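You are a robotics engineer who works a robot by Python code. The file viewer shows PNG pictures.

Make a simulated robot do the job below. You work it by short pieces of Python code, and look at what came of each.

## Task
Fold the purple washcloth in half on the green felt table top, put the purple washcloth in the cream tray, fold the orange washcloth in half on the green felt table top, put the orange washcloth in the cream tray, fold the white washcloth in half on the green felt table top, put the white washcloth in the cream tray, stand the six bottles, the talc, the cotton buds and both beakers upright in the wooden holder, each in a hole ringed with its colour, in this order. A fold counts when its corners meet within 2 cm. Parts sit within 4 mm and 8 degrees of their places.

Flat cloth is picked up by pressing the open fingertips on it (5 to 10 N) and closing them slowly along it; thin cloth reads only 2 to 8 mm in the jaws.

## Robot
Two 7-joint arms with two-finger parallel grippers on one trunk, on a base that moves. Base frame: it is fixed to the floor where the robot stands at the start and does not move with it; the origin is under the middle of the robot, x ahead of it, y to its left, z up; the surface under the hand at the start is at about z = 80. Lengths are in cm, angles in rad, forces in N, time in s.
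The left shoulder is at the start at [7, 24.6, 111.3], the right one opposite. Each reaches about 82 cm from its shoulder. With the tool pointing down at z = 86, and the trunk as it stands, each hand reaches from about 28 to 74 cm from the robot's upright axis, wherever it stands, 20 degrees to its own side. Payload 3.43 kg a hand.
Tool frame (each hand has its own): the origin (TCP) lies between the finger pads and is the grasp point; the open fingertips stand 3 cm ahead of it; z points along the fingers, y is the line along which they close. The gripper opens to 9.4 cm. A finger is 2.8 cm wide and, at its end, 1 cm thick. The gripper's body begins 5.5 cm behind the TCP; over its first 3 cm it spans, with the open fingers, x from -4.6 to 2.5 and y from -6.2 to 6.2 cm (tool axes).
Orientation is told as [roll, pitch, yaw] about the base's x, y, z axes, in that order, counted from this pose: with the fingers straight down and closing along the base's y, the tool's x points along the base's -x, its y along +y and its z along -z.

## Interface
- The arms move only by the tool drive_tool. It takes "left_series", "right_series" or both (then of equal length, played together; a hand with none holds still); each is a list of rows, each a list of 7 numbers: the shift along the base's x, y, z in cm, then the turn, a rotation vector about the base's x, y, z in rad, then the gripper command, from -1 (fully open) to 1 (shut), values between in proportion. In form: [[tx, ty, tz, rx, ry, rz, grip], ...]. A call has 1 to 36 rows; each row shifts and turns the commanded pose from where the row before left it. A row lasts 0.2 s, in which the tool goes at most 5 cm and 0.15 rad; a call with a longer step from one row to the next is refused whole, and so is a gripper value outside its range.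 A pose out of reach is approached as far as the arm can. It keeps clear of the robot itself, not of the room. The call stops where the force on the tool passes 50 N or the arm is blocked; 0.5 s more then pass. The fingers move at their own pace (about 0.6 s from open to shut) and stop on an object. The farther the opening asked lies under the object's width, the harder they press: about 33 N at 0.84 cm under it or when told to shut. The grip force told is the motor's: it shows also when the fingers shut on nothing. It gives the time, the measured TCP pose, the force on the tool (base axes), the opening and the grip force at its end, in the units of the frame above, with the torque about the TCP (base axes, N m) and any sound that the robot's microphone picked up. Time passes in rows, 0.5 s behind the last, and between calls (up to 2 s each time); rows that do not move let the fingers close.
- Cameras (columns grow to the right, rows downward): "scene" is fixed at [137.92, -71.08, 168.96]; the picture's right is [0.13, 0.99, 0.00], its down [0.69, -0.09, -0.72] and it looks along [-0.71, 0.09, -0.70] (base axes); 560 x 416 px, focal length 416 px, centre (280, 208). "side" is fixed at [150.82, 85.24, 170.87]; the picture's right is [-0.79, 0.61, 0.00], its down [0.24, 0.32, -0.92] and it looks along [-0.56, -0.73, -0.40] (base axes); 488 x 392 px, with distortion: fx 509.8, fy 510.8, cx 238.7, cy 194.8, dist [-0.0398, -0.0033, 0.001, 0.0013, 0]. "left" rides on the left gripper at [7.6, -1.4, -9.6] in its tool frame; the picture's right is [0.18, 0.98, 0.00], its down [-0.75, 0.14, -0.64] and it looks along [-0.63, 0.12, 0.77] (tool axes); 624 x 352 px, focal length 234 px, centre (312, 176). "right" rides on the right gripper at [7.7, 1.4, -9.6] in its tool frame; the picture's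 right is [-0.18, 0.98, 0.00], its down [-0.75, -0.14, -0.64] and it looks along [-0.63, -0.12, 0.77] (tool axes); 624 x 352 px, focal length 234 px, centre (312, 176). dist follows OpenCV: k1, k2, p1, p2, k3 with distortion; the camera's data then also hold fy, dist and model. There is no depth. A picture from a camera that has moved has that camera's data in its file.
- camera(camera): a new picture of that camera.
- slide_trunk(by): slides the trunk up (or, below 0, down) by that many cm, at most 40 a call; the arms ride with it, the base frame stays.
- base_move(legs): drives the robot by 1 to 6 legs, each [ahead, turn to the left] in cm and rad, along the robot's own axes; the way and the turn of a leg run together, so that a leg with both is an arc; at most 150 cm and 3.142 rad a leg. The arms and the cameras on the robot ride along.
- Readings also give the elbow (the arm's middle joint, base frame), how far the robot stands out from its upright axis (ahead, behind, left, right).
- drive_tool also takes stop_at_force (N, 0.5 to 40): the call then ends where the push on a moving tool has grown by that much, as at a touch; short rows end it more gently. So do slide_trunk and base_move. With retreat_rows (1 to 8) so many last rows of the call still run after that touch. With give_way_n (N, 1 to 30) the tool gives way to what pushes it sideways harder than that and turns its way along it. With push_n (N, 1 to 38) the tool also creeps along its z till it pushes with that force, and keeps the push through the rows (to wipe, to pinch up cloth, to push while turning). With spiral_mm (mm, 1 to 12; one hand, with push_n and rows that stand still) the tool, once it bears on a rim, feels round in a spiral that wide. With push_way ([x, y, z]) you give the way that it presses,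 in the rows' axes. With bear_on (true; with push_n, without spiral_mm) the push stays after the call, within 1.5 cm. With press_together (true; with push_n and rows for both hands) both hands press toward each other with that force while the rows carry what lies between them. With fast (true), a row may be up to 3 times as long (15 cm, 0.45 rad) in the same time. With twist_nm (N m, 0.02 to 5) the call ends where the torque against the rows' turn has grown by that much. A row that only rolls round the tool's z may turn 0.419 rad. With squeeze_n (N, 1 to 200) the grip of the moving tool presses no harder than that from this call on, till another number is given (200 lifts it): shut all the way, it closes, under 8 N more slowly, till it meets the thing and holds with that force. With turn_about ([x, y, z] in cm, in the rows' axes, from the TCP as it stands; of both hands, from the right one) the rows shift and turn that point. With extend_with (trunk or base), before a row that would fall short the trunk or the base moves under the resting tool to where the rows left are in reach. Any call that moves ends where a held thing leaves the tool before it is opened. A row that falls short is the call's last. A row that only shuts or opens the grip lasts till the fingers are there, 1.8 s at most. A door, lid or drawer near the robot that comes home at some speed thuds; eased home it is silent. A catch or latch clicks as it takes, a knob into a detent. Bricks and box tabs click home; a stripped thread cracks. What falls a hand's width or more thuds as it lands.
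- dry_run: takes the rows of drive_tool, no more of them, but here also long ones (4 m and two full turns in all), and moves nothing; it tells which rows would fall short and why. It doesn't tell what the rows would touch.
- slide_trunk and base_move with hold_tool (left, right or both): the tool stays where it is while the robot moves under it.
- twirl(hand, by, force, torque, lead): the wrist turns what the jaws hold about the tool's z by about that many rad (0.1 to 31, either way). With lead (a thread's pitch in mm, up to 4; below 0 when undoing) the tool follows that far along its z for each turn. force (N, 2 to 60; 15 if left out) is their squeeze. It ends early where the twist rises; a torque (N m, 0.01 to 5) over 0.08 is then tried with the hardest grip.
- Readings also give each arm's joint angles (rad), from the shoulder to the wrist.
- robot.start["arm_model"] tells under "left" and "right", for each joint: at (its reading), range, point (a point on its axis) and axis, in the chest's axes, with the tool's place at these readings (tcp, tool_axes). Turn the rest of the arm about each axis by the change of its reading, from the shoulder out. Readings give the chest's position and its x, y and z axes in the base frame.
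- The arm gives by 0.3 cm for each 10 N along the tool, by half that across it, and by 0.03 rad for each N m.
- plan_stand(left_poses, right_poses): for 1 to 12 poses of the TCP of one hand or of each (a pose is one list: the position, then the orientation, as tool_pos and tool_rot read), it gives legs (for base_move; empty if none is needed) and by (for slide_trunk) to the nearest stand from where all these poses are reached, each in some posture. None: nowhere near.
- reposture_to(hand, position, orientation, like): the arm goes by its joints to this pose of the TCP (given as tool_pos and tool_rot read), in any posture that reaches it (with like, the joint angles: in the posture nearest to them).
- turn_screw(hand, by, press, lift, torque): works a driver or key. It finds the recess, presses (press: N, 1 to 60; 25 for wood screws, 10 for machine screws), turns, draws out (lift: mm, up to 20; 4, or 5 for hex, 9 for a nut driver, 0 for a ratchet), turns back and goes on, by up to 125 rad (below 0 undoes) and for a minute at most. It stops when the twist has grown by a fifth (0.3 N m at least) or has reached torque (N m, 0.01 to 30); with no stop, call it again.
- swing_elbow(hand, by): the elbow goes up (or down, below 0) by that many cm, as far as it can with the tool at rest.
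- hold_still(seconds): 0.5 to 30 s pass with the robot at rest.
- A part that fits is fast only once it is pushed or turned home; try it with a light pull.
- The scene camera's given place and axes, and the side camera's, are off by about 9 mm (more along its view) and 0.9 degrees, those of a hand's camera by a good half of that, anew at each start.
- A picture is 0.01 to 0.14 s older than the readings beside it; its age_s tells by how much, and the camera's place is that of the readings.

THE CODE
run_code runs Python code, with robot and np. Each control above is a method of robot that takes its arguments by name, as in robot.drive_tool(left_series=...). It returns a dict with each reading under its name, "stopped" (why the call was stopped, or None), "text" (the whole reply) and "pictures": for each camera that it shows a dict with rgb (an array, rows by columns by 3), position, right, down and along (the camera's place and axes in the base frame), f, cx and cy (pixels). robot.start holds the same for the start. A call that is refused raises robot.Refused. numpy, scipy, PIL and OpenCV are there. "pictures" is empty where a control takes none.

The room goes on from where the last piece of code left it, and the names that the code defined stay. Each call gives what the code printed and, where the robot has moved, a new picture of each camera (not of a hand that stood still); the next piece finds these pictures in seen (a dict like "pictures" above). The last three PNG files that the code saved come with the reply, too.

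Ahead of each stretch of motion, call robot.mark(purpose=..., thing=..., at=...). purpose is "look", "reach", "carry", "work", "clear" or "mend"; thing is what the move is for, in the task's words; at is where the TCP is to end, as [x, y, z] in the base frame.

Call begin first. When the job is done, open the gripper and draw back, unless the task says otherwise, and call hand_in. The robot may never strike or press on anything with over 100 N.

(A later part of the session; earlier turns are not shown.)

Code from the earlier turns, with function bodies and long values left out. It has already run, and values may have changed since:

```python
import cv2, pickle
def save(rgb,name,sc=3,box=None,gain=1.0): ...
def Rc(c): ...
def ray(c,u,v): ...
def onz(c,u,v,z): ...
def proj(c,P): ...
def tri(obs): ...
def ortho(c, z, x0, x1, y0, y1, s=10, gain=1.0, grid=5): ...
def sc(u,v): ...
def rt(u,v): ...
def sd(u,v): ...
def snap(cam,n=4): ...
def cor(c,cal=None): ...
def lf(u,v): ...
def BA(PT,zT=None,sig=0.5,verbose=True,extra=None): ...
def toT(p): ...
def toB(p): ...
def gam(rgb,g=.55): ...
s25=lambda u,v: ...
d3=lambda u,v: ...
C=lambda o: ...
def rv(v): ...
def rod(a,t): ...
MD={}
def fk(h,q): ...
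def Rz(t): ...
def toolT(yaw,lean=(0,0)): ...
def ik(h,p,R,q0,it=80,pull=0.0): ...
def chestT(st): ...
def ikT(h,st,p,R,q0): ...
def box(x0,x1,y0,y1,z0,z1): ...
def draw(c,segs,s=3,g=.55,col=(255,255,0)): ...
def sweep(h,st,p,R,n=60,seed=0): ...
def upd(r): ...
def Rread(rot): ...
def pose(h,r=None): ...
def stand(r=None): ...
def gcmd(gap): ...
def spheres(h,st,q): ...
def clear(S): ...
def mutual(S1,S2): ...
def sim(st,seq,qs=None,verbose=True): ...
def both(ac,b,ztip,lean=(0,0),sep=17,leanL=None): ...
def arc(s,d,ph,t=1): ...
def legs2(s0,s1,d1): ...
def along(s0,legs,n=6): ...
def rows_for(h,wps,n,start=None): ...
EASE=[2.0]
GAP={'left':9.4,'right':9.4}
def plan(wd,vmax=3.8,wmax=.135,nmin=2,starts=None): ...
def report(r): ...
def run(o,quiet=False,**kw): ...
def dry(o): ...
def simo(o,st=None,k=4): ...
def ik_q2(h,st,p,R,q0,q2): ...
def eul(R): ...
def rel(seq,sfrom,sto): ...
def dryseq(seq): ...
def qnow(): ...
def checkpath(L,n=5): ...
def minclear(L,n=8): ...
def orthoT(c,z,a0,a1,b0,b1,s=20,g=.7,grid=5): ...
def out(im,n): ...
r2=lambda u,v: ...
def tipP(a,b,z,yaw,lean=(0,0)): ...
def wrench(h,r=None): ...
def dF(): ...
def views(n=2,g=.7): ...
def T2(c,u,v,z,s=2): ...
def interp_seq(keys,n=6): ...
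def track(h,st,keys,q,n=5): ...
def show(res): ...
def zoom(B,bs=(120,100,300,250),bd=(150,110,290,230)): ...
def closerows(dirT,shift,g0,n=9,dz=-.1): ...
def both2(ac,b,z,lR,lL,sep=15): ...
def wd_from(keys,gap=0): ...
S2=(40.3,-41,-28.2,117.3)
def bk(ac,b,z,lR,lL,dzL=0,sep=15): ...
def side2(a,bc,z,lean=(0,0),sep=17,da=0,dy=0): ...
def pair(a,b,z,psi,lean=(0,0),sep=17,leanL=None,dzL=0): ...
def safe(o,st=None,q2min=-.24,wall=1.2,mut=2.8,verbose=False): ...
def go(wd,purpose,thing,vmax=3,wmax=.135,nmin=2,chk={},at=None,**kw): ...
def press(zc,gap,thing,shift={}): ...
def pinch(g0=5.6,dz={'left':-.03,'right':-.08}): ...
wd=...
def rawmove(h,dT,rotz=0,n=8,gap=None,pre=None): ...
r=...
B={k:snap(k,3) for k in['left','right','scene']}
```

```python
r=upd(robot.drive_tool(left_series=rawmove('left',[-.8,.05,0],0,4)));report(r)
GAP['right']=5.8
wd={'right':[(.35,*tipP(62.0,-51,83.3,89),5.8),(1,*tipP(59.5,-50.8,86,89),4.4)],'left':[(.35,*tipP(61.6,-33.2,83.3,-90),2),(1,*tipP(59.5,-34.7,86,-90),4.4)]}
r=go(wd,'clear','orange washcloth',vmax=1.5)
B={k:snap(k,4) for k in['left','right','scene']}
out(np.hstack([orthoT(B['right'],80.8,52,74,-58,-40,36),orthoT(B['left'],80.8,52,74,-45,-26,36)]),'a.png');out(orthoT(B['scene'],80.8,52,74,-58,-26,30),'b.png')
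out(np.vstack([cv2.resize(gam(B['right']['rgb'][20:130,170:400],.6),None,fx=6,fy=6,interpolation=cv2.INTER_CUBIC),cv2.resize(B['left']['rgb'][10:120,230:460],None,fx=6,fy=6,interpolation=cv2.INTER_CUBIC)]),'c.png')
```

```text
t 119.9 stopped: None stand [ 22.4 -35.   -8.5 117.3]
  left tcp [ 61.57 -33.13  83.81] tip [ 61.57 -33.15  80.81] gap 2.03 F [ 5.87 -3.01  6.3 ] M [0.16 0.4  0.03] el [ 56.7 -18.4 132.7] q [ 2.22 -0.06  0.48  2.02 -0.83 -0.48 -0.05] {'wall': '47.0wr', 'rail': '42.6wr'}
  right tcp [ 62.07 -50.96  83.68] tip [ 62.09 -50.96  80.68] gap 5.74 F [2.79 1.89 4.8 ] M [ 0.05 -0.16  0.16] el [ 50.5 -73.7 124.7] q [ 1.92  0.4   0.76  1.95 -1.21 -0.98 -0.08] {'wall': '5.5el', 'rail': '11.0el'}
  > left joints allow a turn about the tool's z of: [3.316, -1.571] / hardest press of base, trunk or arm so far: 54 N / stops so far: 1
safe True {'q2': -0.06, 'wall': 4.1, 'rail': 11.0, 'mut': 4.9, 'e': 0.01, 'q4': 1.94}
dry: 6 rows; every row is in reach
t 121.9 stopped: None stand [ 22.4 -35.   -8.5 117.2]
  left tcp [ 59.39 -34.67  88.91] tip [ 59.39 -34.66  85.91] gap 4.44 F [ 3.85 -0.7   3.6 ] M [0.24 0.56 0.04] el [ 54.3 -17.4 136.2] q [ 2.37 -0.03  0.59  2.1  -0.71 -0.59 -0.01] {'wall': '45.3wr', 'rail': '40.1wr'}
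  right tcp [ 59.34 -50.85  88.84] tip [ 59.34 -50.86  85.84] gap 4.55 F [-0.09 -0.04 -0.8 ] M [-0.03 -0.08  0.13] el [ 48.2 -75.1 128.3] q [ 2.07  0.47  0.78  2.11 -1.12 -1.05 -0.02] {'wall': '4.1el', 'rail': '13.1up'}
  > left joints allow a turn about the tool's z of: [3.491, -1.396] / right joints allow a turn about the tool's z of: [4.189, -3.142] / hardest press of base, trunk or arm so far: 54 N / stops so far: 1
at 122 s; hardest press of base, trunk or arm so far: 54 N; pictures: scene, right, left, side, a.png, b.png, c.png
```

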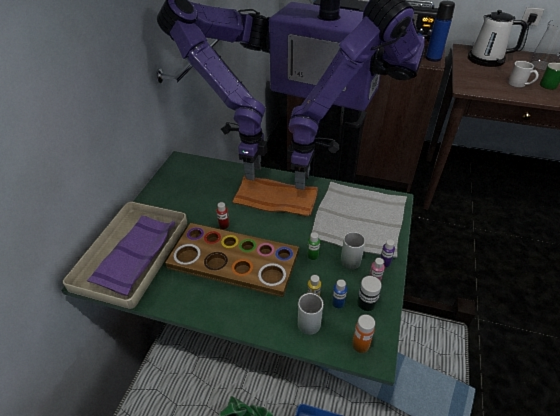

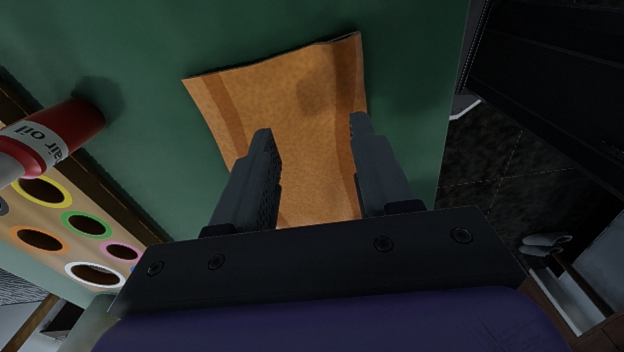

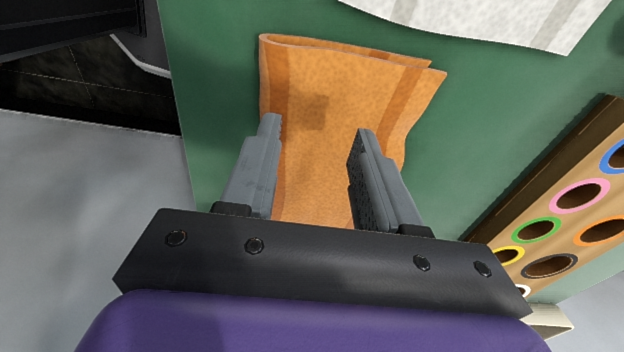

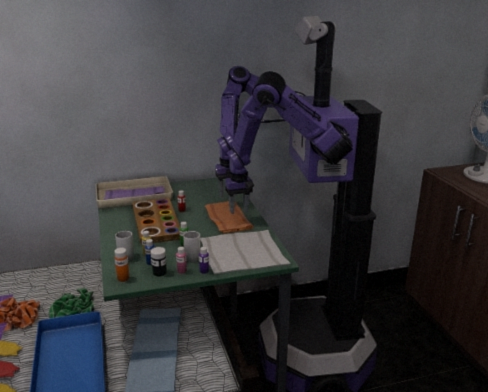

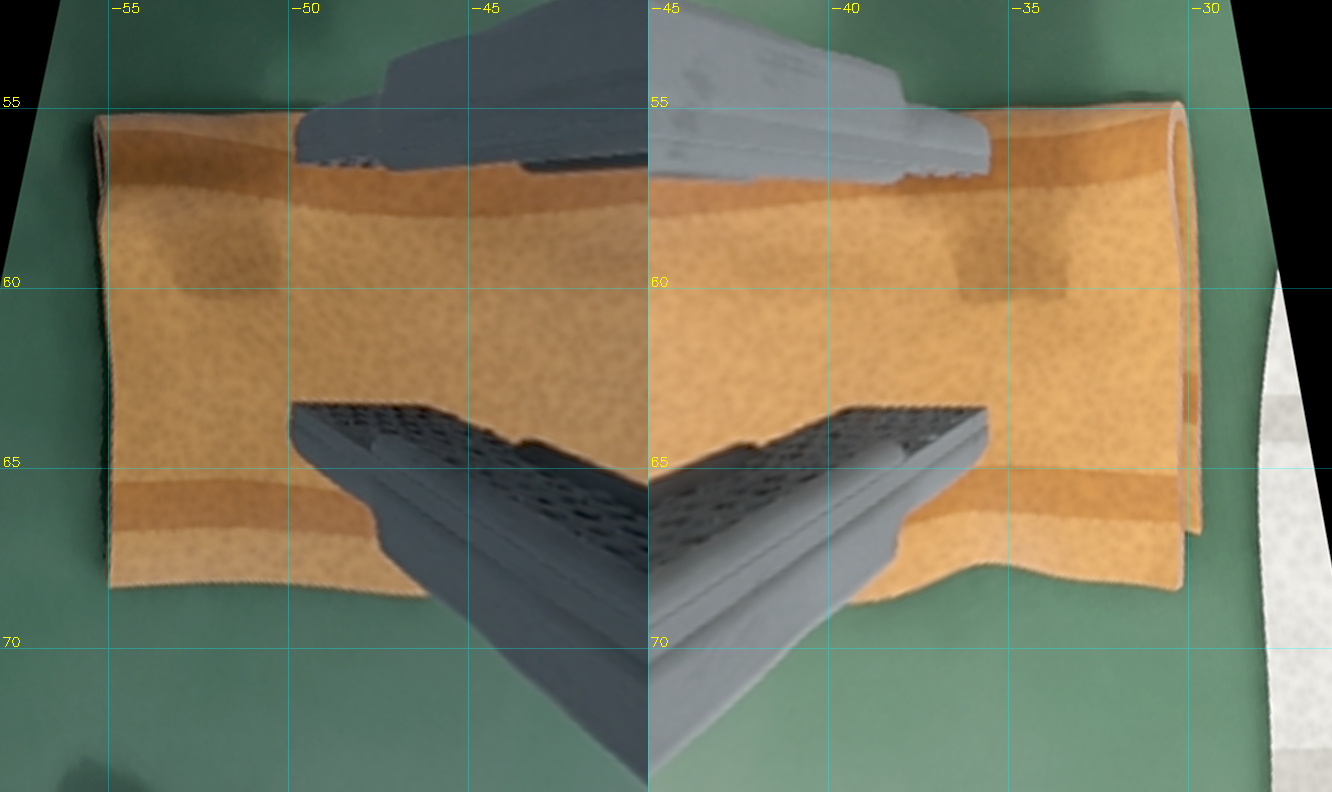

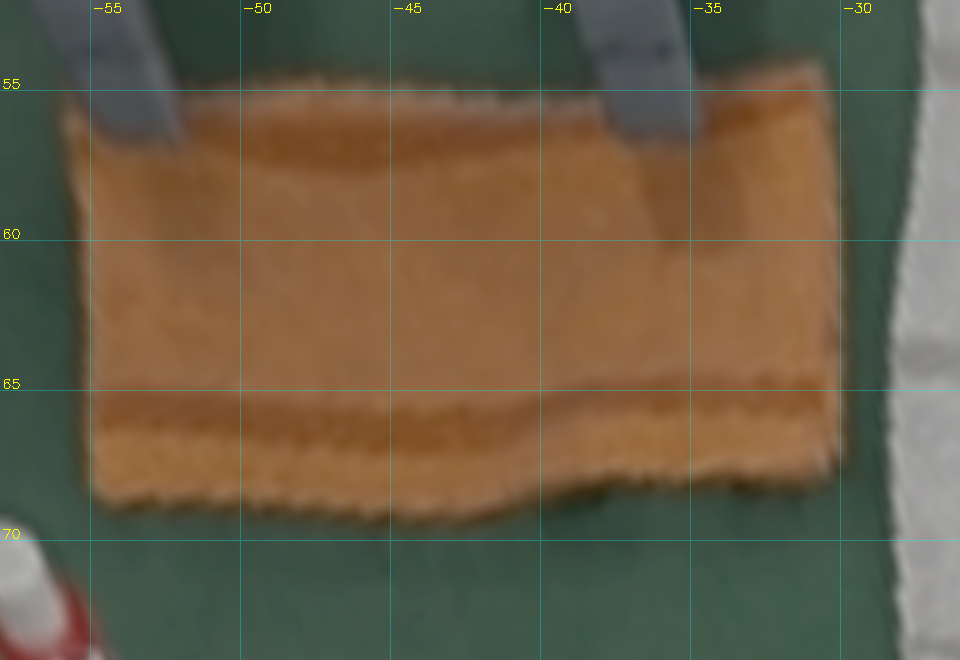

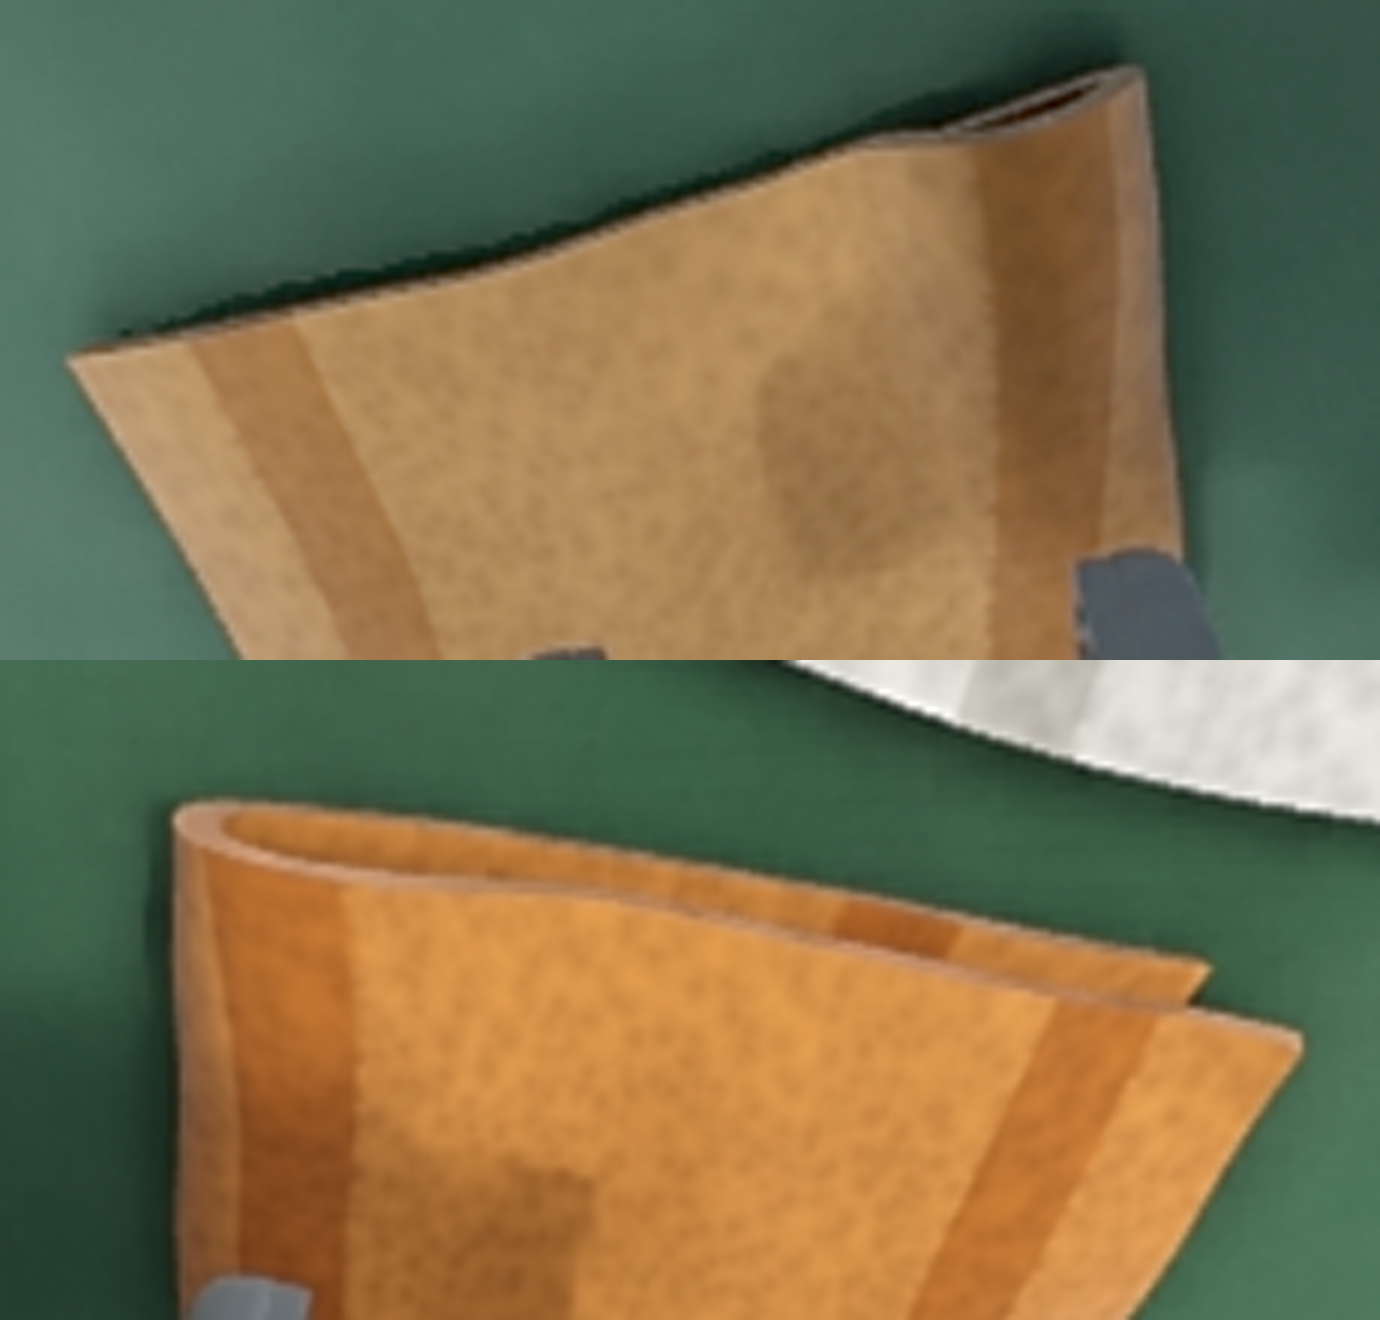

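```python
Z0={h:wrench(h) for h in MD}
wd=wd_from([(.7,pair(56.55,-42.6,82.3,90,sep=16),4.6),(1,pair(56.55,-42.6,80.55,90,sep=16),4.6)])
r=go(wd,'reach','orange washcloth',vmax=1.1)
if r: dF();B=views(2)
```

```text
safe True {'q2': -0.23, 'wall': 4.1, 'rail': 11.8, 'mut': 4.8, 'e': 0.01, 'q4': 2.1}
dry: 9 rows; every row is in reach
t 124.1 stopped: None stand [ 22.3 -35.   -8.5 117.2]
  left tcp [ 56.58 -34.64  83.67] tip [ 56.58 -34.63  80.67] gap 4.44 F [ 3.18 -0.11  7.3 ] M [0.24 0.4  0.08] el [ 53.9 -22.9 134. ] q [ 2.3  -0.23  0.52  2.11 -0.81 -0.36  0.07] {'wall': '45.3wr', 'rail': '39.7wr'}
  right tcp [ 56.55 -50.59  83.64] tip [ 56.55 -50.6   80.64] gap 4.58 F [ 0.04 -0.63  3.2 ] M [-0.1  -0.23  0.14] el [ 50.  -73.9 125.8] q [ 1.97  0.41  0.71  2.13 -1.34 -0.94  0.1 ] {'wall': '5.2el', 'rail': '11.9el'}
  > left joints allow a turn about the tool's z of: [3.491, -0.524] / right joints allow a turn about the tool's z of: [4.014, -3.142] / hardest press of base, trunk or arm so far: 54 N / stops so far: 1
 d left [-0.67  0.59  3.7   0.   -0.16  0.04]
 d right [ 0.13 -0.59  4.   -0.07 -0.16  0.01]
at 124 s; hardest press of base, trunk or arm so far: 54 N; pictures: scene, right, left, side, a.png
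```

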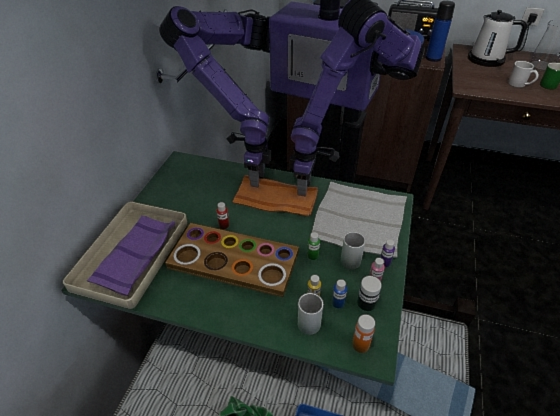

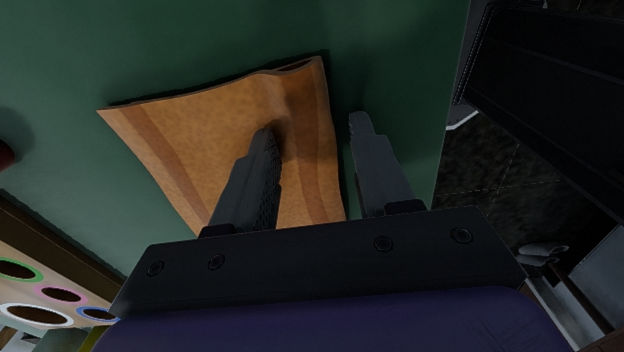

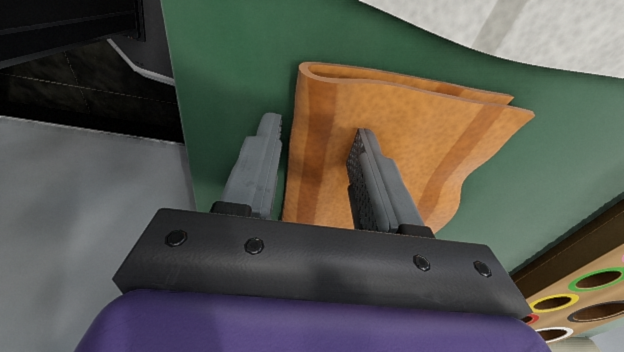

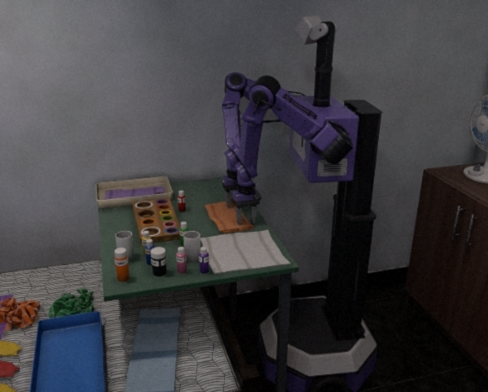

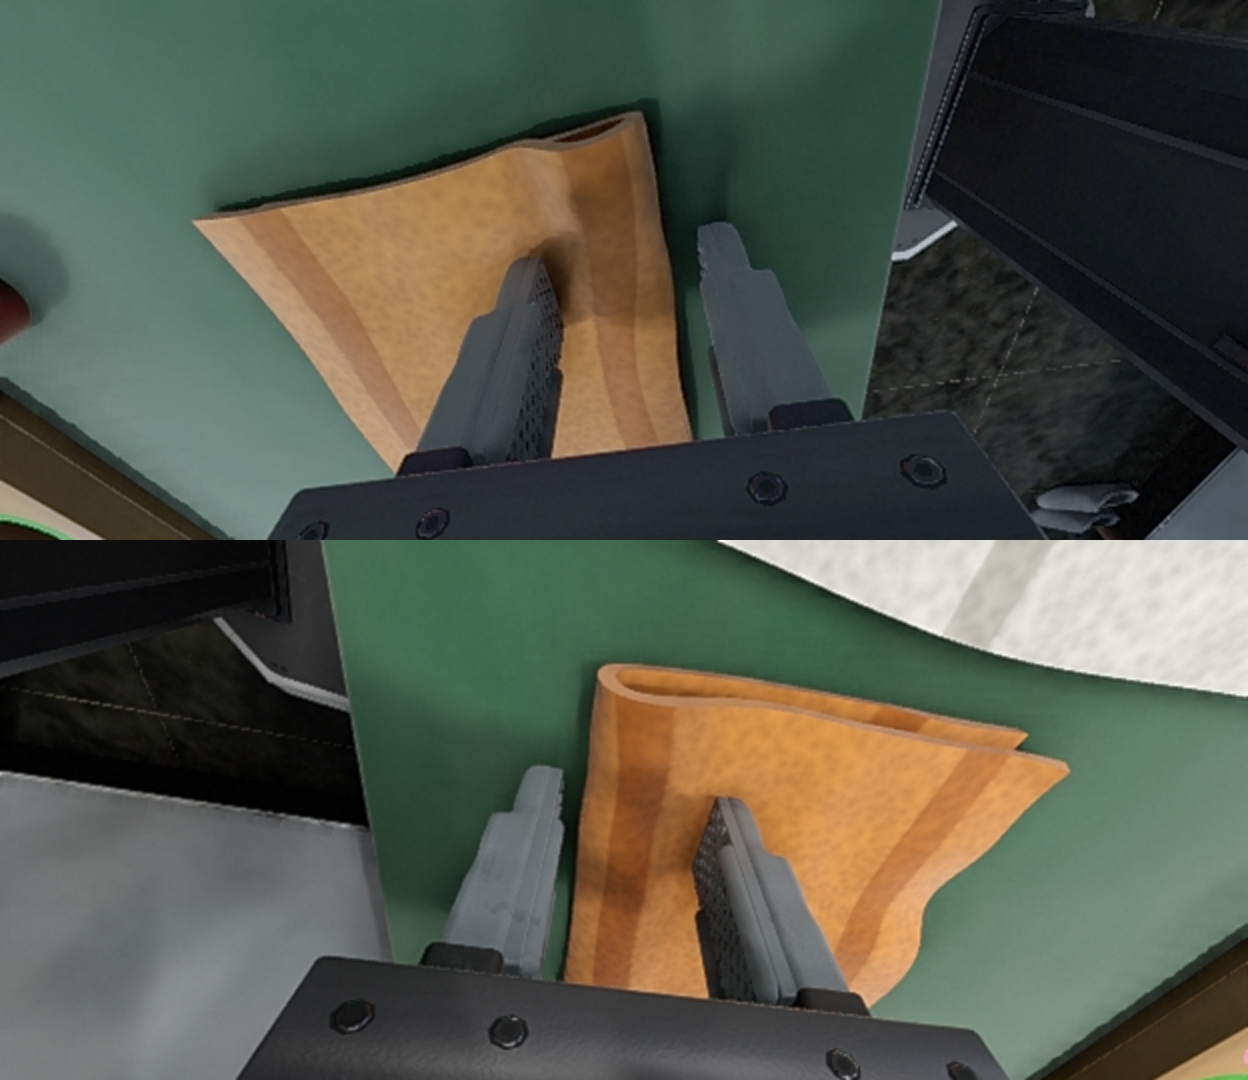

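```python
rl=closerows([1,0,0],1.45,4.5,9,dz=-.04)
rr=np.array(closerows([1,0,0],1.6,4.55,9,dz=-.04))
rr[0,:3]+=toB([-.18,0,-.17]);rr[0,3:6]=toB([0,np.radians(-3.5),0]);rr[1:9,2]+=.012
robot.mark(purpose='work',thing='orange washcloth',at=toB([58,-50.6,83.6]).tolist())
r=upd(robot.drive_tool(left_series=rl,right_series=rr.tolist()));report(r);dF();GAP.update(left=0,right=0)
print(r['left_grasp_force'],r['right_grasp_force']);B=views();zoom(B,(200,120,350,260),(160,130,300,260))
```

```text
t 127.2 stopped: None stand [ 22.3 -35.   -8.5 117.3]
  left tcp [ 57.93 -34.72  83.73] tip [ 57.93 -34.72  80.73] gap 0.84 F [ 2.01 -3.61  9.3 ] M [0.12 0.55 0.08] el [ 54.9 -21.7 133.5] q [ 2.27 -0.18  0.52  2.08 -0.83 -0.41  0.06] {'wall': '45.3wr', 'rail': '39.9wr'}
  right tcp [ 57.85 -50.58  83.6 ] tip [ 58.02 -50.57  80.61] gap 0.81 F [-1.13  1.7   4.2 ] M [-0.03 -0.2   0.12] el [ 50.1 -73.5 126.1] q [ 1.98  0.4   0.7   2.12 -1.42 -0.91  0.14] {'wall': '5.6el', 'rail': '12.3el'}
  > left joints allow a turn about the tool's z of: [3.491, -0.698] / right joints allow a turn about the tool's z of: [3.84, -3.142] / hardest press of base, trunk or arm so far: 54 N / stops so far: 1
 d left [-1.84 -2.91  5.7  -0.11 -0.01  0.04]
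 d right [-1.03  1.74  5.    0.   -0.12 -0.01]
27.0 25.6
at 127 s; hardest press of base, trunk or arm so far: 54 N; pictures: scene, right, left, side, a.png, b.png, c.png
```

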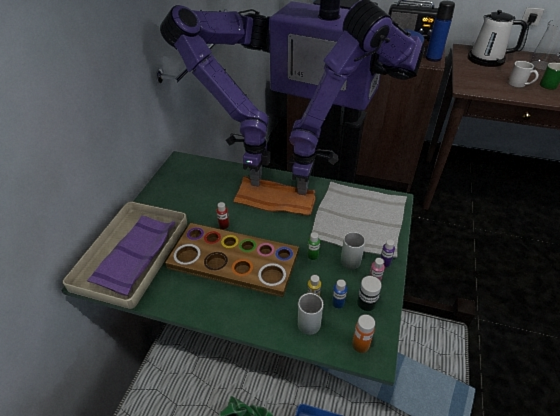

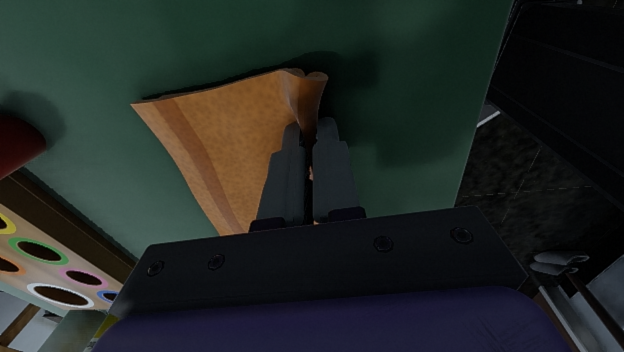

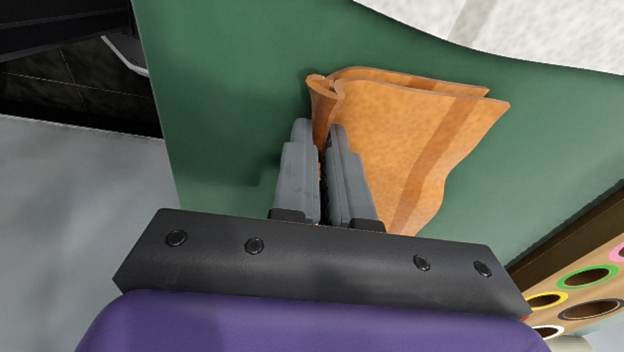

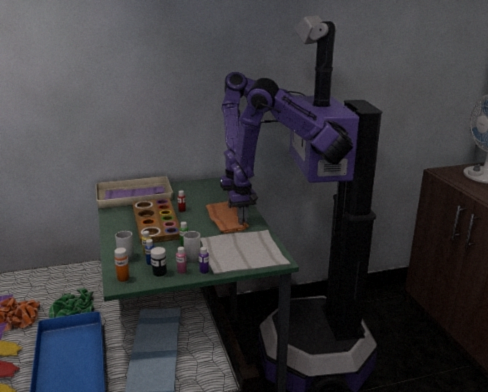

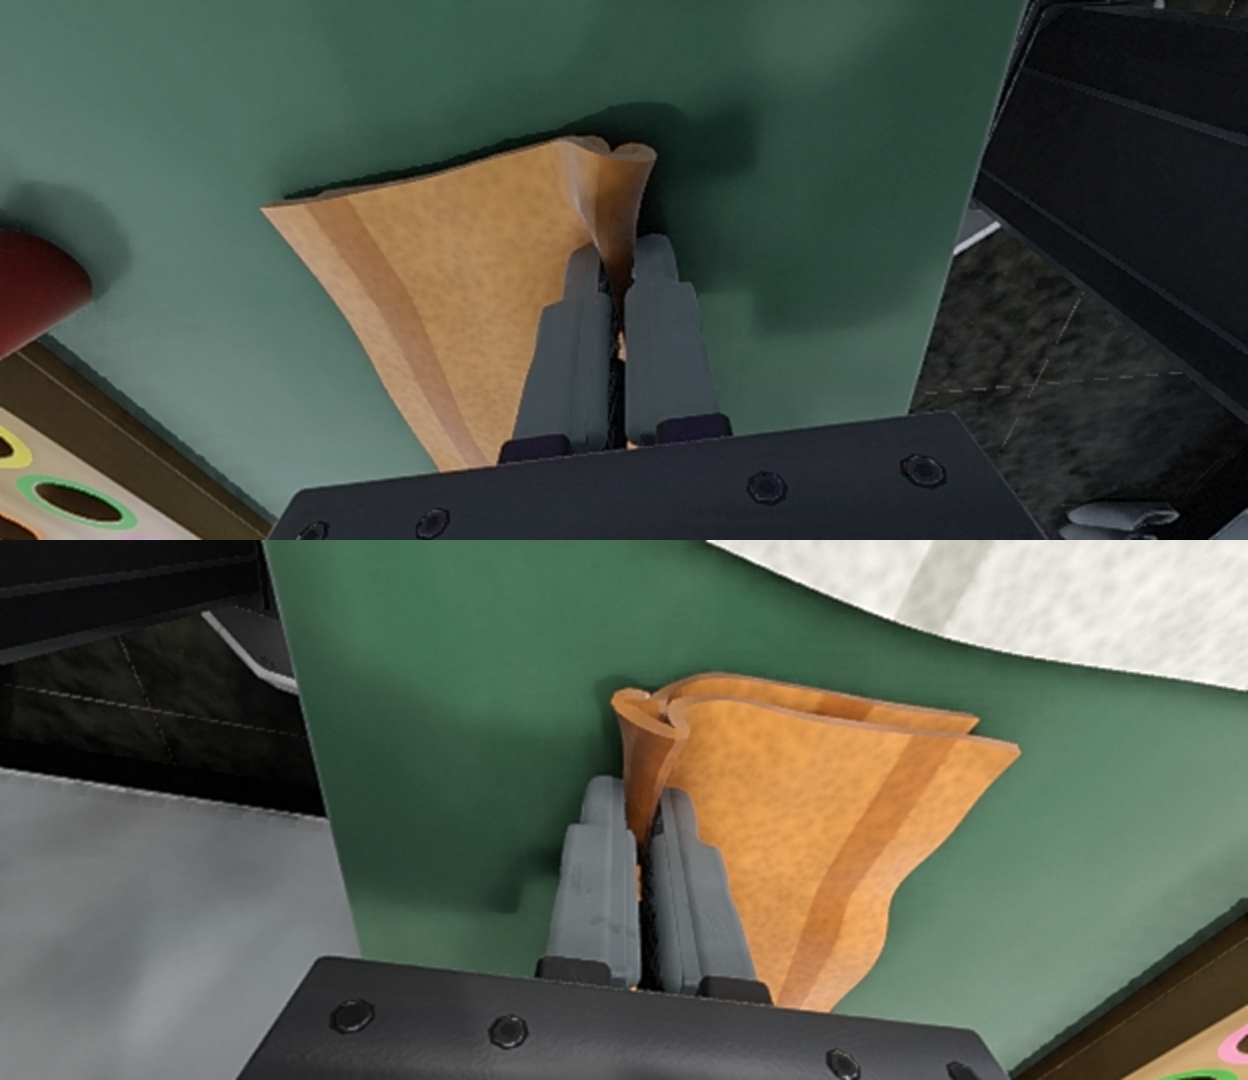

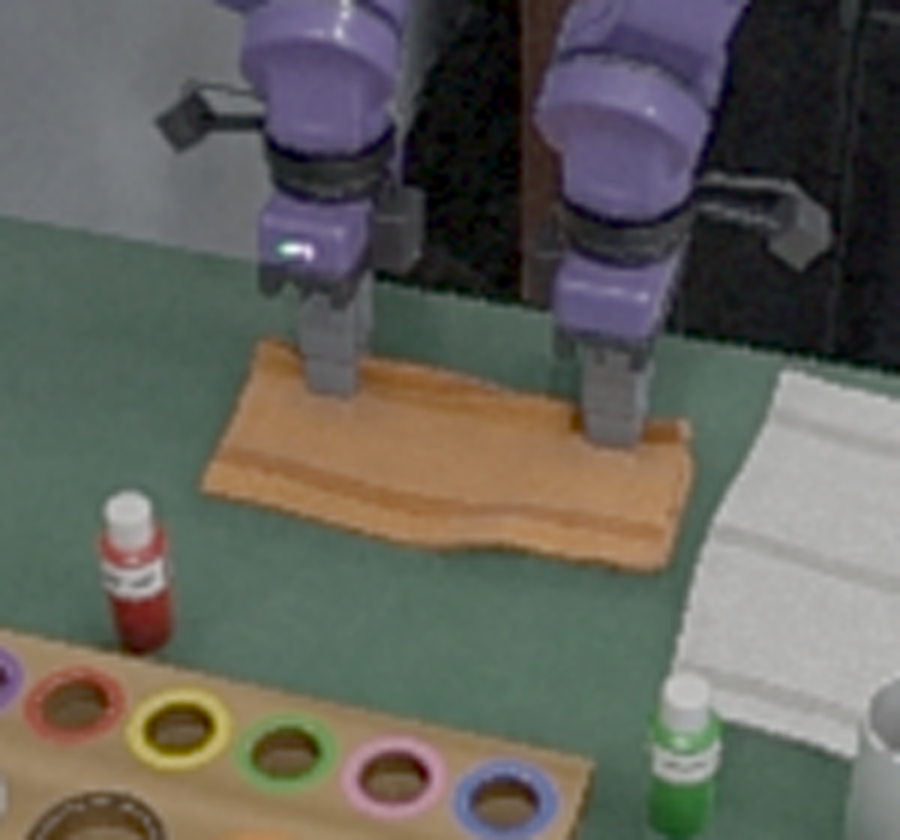

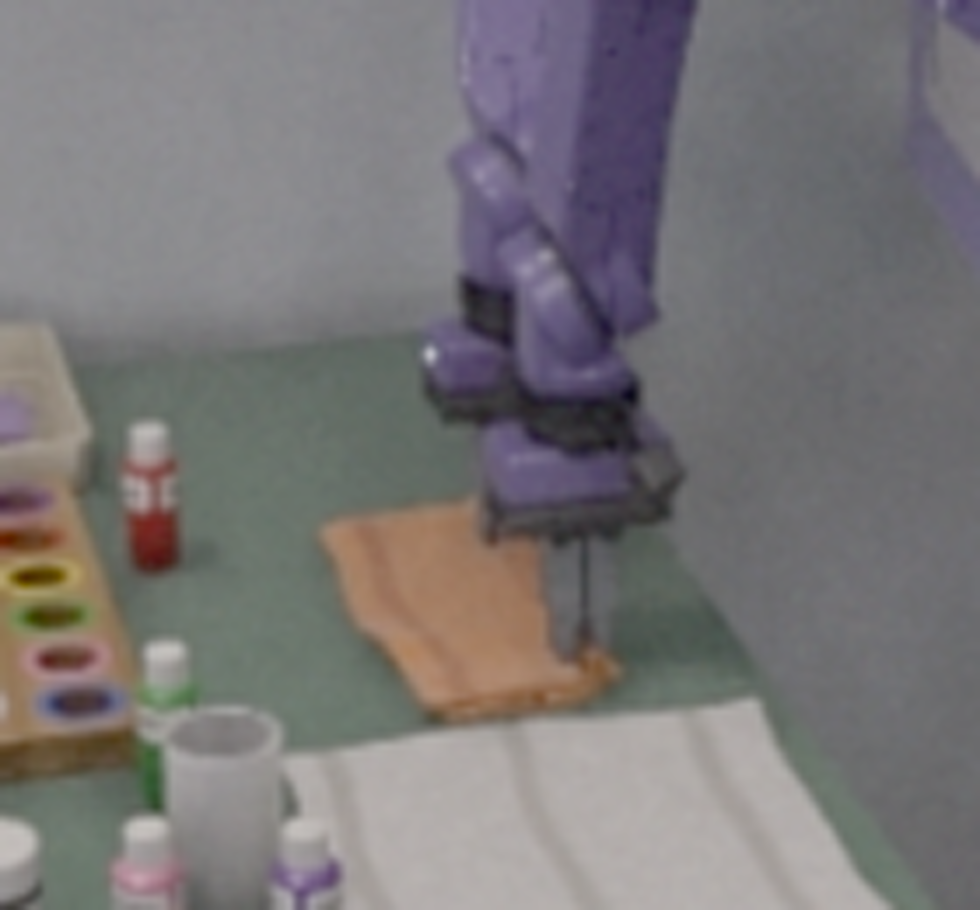

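```python
st=stand()
CARRY=both2(84.5,-70,101.3,(-4,17),(-4,17),15.8)
cp=rel([CARRY],S2,st)[0];print({h:cp[h][0] for h in cp})
wd=wd_from([(.3,pair(60.5,-42.6,90,90,(0,0),15.8),0),(.5,pair(65,-42.8,96.5,74,(0,2),15.8),0),(.75,pair(72,-43.3,100.5,46,(-2,8),15.8),0),(1,cp,0)])
o=plan(wd,vmax=2.2,wmax=.1);qs=simo(o,k=4)
k2=rel([cp],st,S2)+[bk(95.5,-78.3,97,(-9,26),(-9,34),0,15.8),bk(95.5,-79.4,92.8,(-9,28),(-9,36),0,15.8),bk(95.5,-70,83,(-5,13),(-6.5,19),0,15.8)]
b=track('left',S2,k2,qs['left']);print(spheres('right',S2,qs['right'])[8][1],show(track('right',S2,k2,qs['right'])),'||',show(b),[round(float(q[3]),2) for q,_,_ in b])
r=go(wd,'carry','orange washcloth',vmax=2.2,wmax=.1,at=[88,-70,86])
if r: B=views(1);zoom(B,(180,90,350,260),(120,110,290,260))
```

```text
{'right': array([ 65.73, -49.31, 104.14]), 'left': array([ 80.6 , -43.99, 104.14])}
0 r e0.0 q2 0.40 q4 2.12 q7 0.13 el[ 50 -74 126] w6el r12el | l e0.0 q2 -0.18 q4 2.07 q7 0.06 el[ 55 -22 134] w45wr r40wr 4.7 wr wr
0 r e0.0 q2 0.44 q4 2.12 q7 0.02 el[ 49 -74 128] w5el r13sh | l e0.0 q2 -0.07 q4 2.11 q7 0.03 el[ 54 -19 136] w45wr r40wr 4.7 wr wr
0 r e0.0 q2 0.48 q4 2.09 q7 -0.09 el[ 47 -75 130] w4el r13sh | l e0.0 q2 0.07 q4 2.10 q7 -0.04 el[ 53 -14 138] w45wr r40wr 4.6 wr wr
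0 r e0.0 q2 0.45 q4 2.03 q7 0.06 el[ 45 -74 133] w5el r13sh | l e0.0 q2 0.24 q4 1.96 q7 -0.31 el[ 54 -10 137] w46wr r43blk 4.5 wr wr
0 r e0.0 q2 0.33 q4 1.90 q7 0.30 el[ 45 -71 136] w8el r13sh | l e0.0 q2 0.32 q4 1.70 q7 -0.68 el[ 56  -8 134] w46blk r46blk 4.4 wr wr
0 r e0.0 q2 0.20 q4 1.84 q7 0.59 el[ 45 -67 138] w12el r13sh | l e0.0 q2 0.32 q4 1.48 q7 -1.04 el[ 58  -9 131] w44body r47blk 4.7 wr wr
0 r e0.0 q2 0.10 q4 1.90 q7 0.89 el[ 43 -64 141] w15el r13sh | l e0.0 q2 0.25 q4 1.36 q7 -1.32 el[ 59 -11 129] w39body r45blk 4.7 wr wr
0 r e0.0 q2 0.08 q4 1.93 q7 0.97 el[ 42 -63 141] w16el r13sh | l e0.0 q2 0.23 q4 1.34 q7 -1.39 el[ 60 -12 129] w38body r44blk 4.6 wr wr
[ 49.4  -74.16 141.15] -0.07/-74 | -0.12/-73 | -0.16/-73 || 0.05/-37 | -0.00/-39 | 0.09/-36 [0.72, 0.62, 0.74]
safe True {'q2': -0.18, 'wall': 4.0, 'rail': 12.3, 'mut': 4.4, 'e': 0.0, 'q4': 1.34}
dry: 26 rows; every row is in reach
t 133.0 stopped: None stand [ 22.4 -35.   -8.5 117.2]
  left tcp [ 80.68 -43.86 103.94] tip [ 81.17 -44.6  101.07] gap 0.61 F [ 3.58 -1.89  6.3 ] M [ 0.55  0.97 -0.09] el [ 59.5 -11.7 129.1] q [ 2.05  0.22  1.03  1.34 -0.71 -1.19 -1.39] {'wall': '37.9body', 'rail': '44.3blk'}
  right tcp [ 65.83 -49.37 103.9 ] tip [ 66.3  -50.13 101.04] gap 0.78 F [ 2.    0.92 -0.3 ] M [-0.05 -0.02  0.1 ] el [ 42.3 -63.3 140.9] q [ 2.6   0.08  0.7   1.93 -0.55 -1.18  0.98] {'wall': '15.9el', 'rail': '13.3sh'}
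  > left joints allow a turn about the tool's z of: [1.745, -4.189] / right joints allow a turn about the tool's z of: [1.745, -5.061] / hardest press of base, trunk or arm so far: 54 N / stops so far: 1
at 134 s; hardest press of base, trunk or arm so far: 54 N; pictures: scene, right, left, side, a.png, b.png, c.png
```

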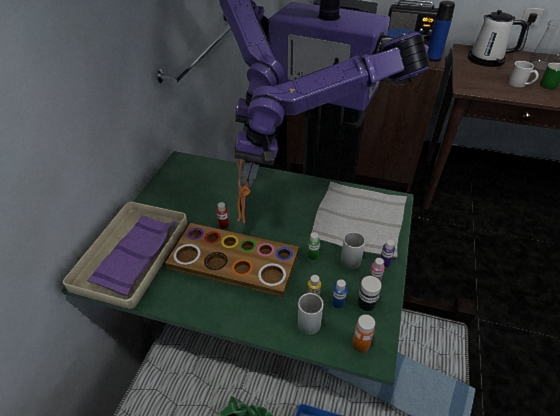

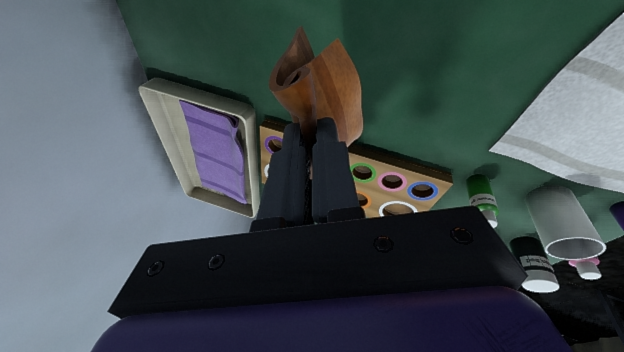

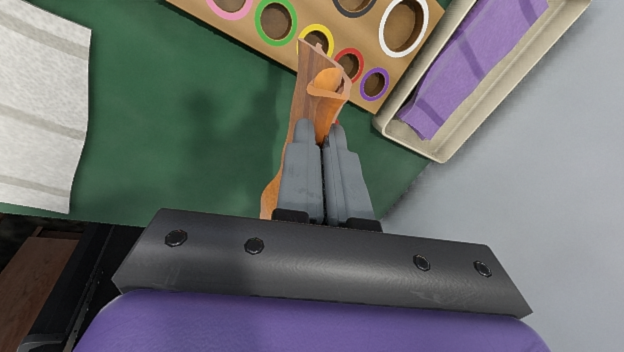

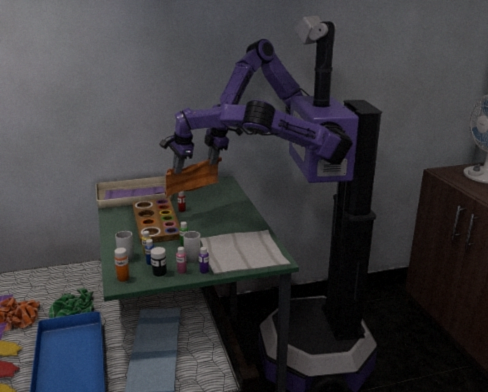

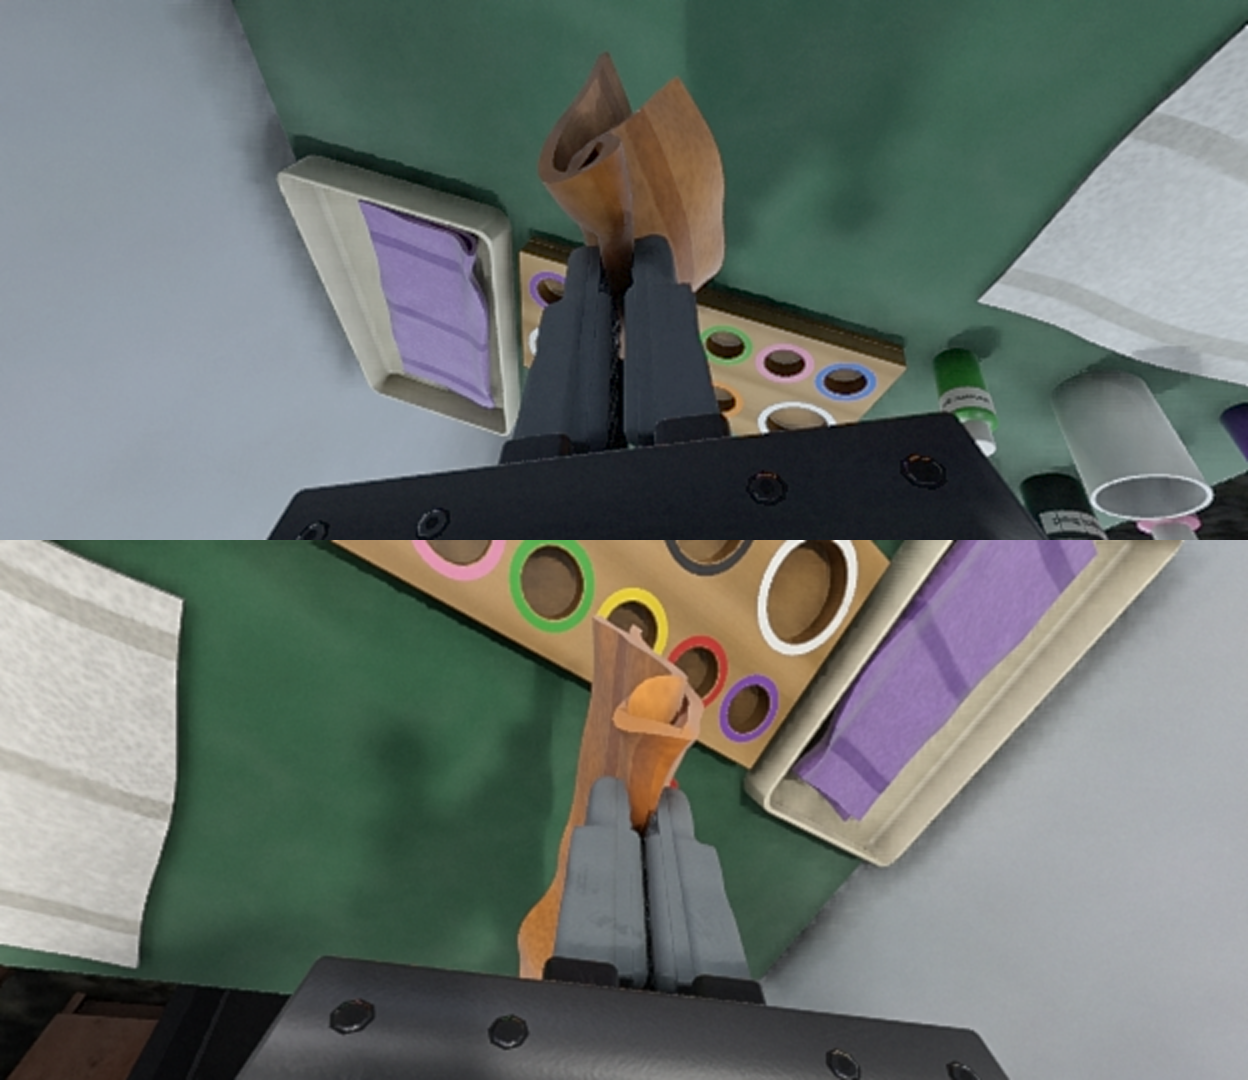

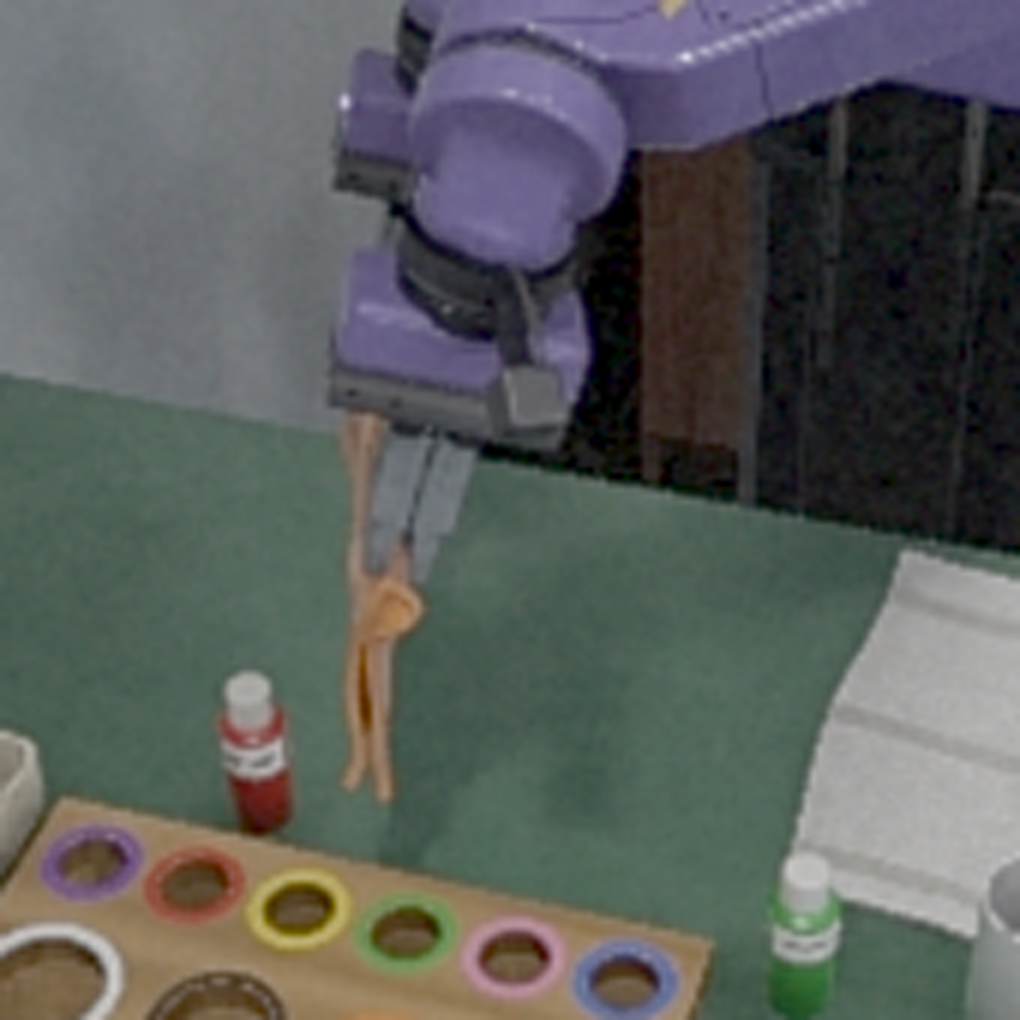

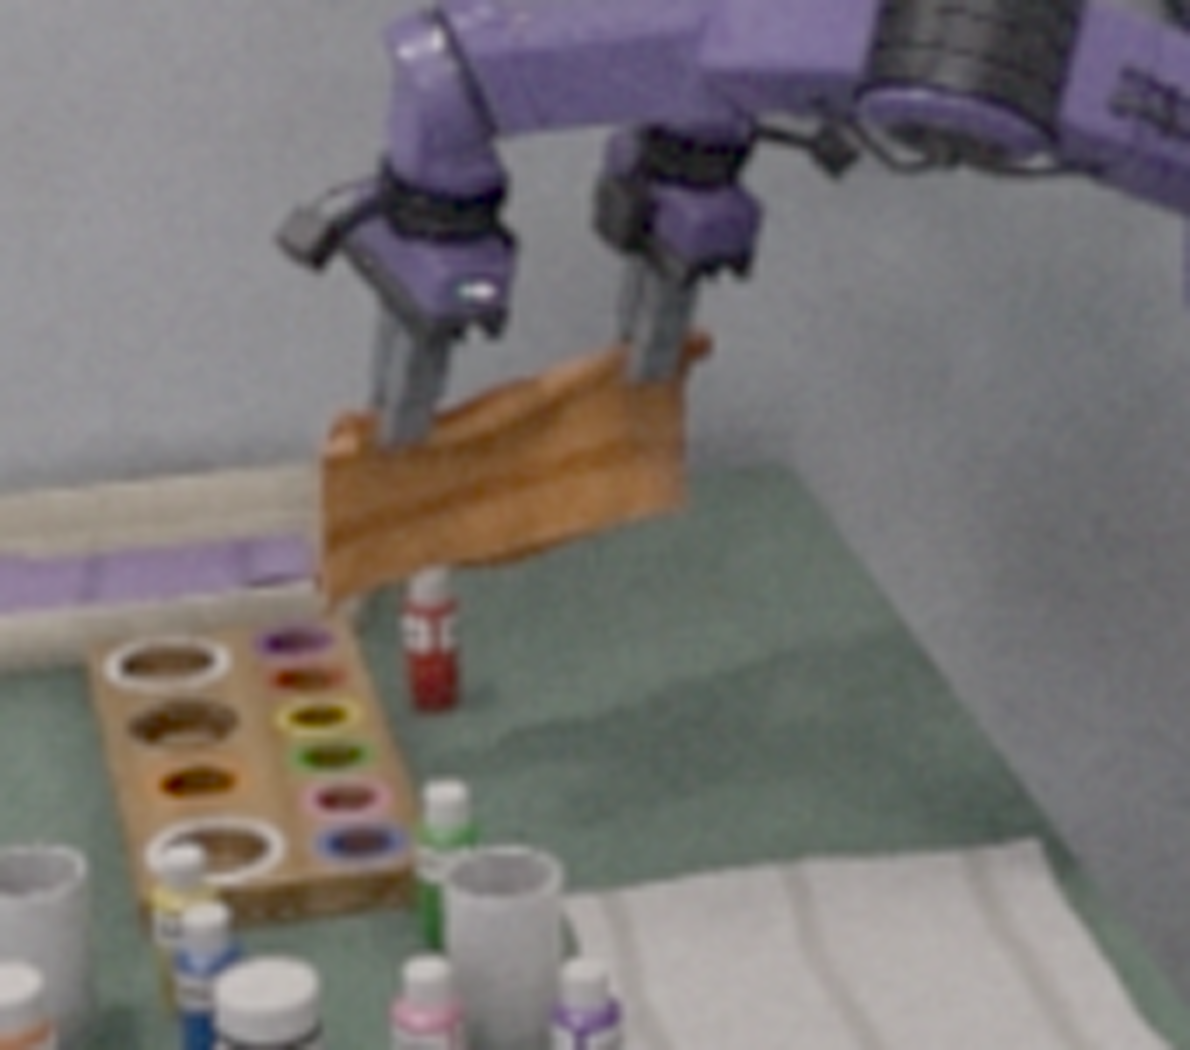

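```python
LB=[[19.1,np.radians(-19.9)]];print(along(stand(),LB,1))
if checkpath(LB)>2.5:
    robot.mark(purpose='carry',thing='orange washcloth',at=toB([88,-70,86]).tolist())
    r=upd(robot.base_move(legs=LB));report(r)
    ac=95.6
    wd=wd_from([(.72,bk(ac-.3,-78.3,97,(-6,26),(-7,36),0,15.7),0),(1,bk(ac,-79.4,92.8,(-6,28),(-7.5,39),0,15.7),0)])
    r=go(wd,'carry','orange washcloth',vmax=1.6,wmax=.06,at=[88,-70,86])
    if r: B=views(1);zoom(B,(60,150,220,320),(80,110,220,230))
```

```text
[(np.float64(40.43301197060224), np.float64(-41.00358328739913), np.float64(-28.430874644216402), np.float64(117.25))]
[ 26.2 -35.7 -12.5 117.2] 12.4sh | [ 29.9 -36.6 -16.5 117.2] 11.3sh | [ 33.5 -37.8 -20.5 117.2] 9.5el | [ 37.  -39.3 -24.5 117.2] 7.2el | [ 40.4 -41.  -28.4 117.2] 4.7el | 
t 136.3 stopped: None stand [ 40.3 -41.1 -28.5 117.2]
  left tcp [ 92.02 -69.38 103.88] tip [ 92.21 -70.25 101.01] gap 0.55 F [ 3.46 -3.45  6.2 ] M [ 0.89  0.77 -0.04] el [ 83.2 -31.9 129.1] q [ 2.05  0.22  1.04  1.34 -0.7  -1.19 -1.4 ] {'wall': '12.5body', 'rail': '40.9blk'}
  right tcp [ 76.21 -69.45 103.89] tip [ 76.38 -70.33 101.03] gap 0.75 F [ 1.37  0.34 -0.4 ] M [-0.11 -0.09  0.14] el [ 49.3 -74.4 140.9] q [ 2.6   0.08  0.7   1.92 -0.55 -1.18  0.98] {'wall': '4.7el', 'rail': '7.5sh'}
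  > hardest press of base, trunk or arm so far: 54 N / stops so far: 1
safe True {'q2': -0.13, 'wall': 4.6, 'rail': 7.4, 'mut': 4.4, 'e': 0.01, 'q4': 0.68}
dry: 20 rows; every row is in reach
t 141.4 stopped: None stand [ 40.3 -41.  -28.5 117.2]
  left tcp [102.97 -77.43  95.13] tip [103.34 -79.31  92.82] gap 0.52 F [ 3.6  -2.74  7.3 ] M [ 1.25  0.54 -0.26] el [ 83.2 -37.7 116.7] q [ 1.59  0.05  1.16  0.69 -0.75 -0.79 -2.  ] {'wall': '7.6body', 'rail': '48.4fa'}
  right tcp [ 87.43 -77.97  95.44] tip [ 87.74 -79.36  92.8 ] gap 0.75 F [0.65 0.26 0.  ] M [-0.01 -0.05  0.07] el [ 58.6 -73.3 132. ] q [ 2.2  -0.13  0.5   1.43 -0.76 -1.11  0.89] {'wall': '5.6body', 'rail': '7.4sh'}
  > left joints allow a turn about the tool's z of: [1.047, -5.585] / right joints allow a turn about the tool's z of: [1.047, -4.189] / hardest press of base, trunk or arm so far: 54 N / stops so far: 1
at 142 s; hardest press of base, trunk or arm so far: 54 N; pictures: scene, right, left, side, a.png, b.png, c.png
```

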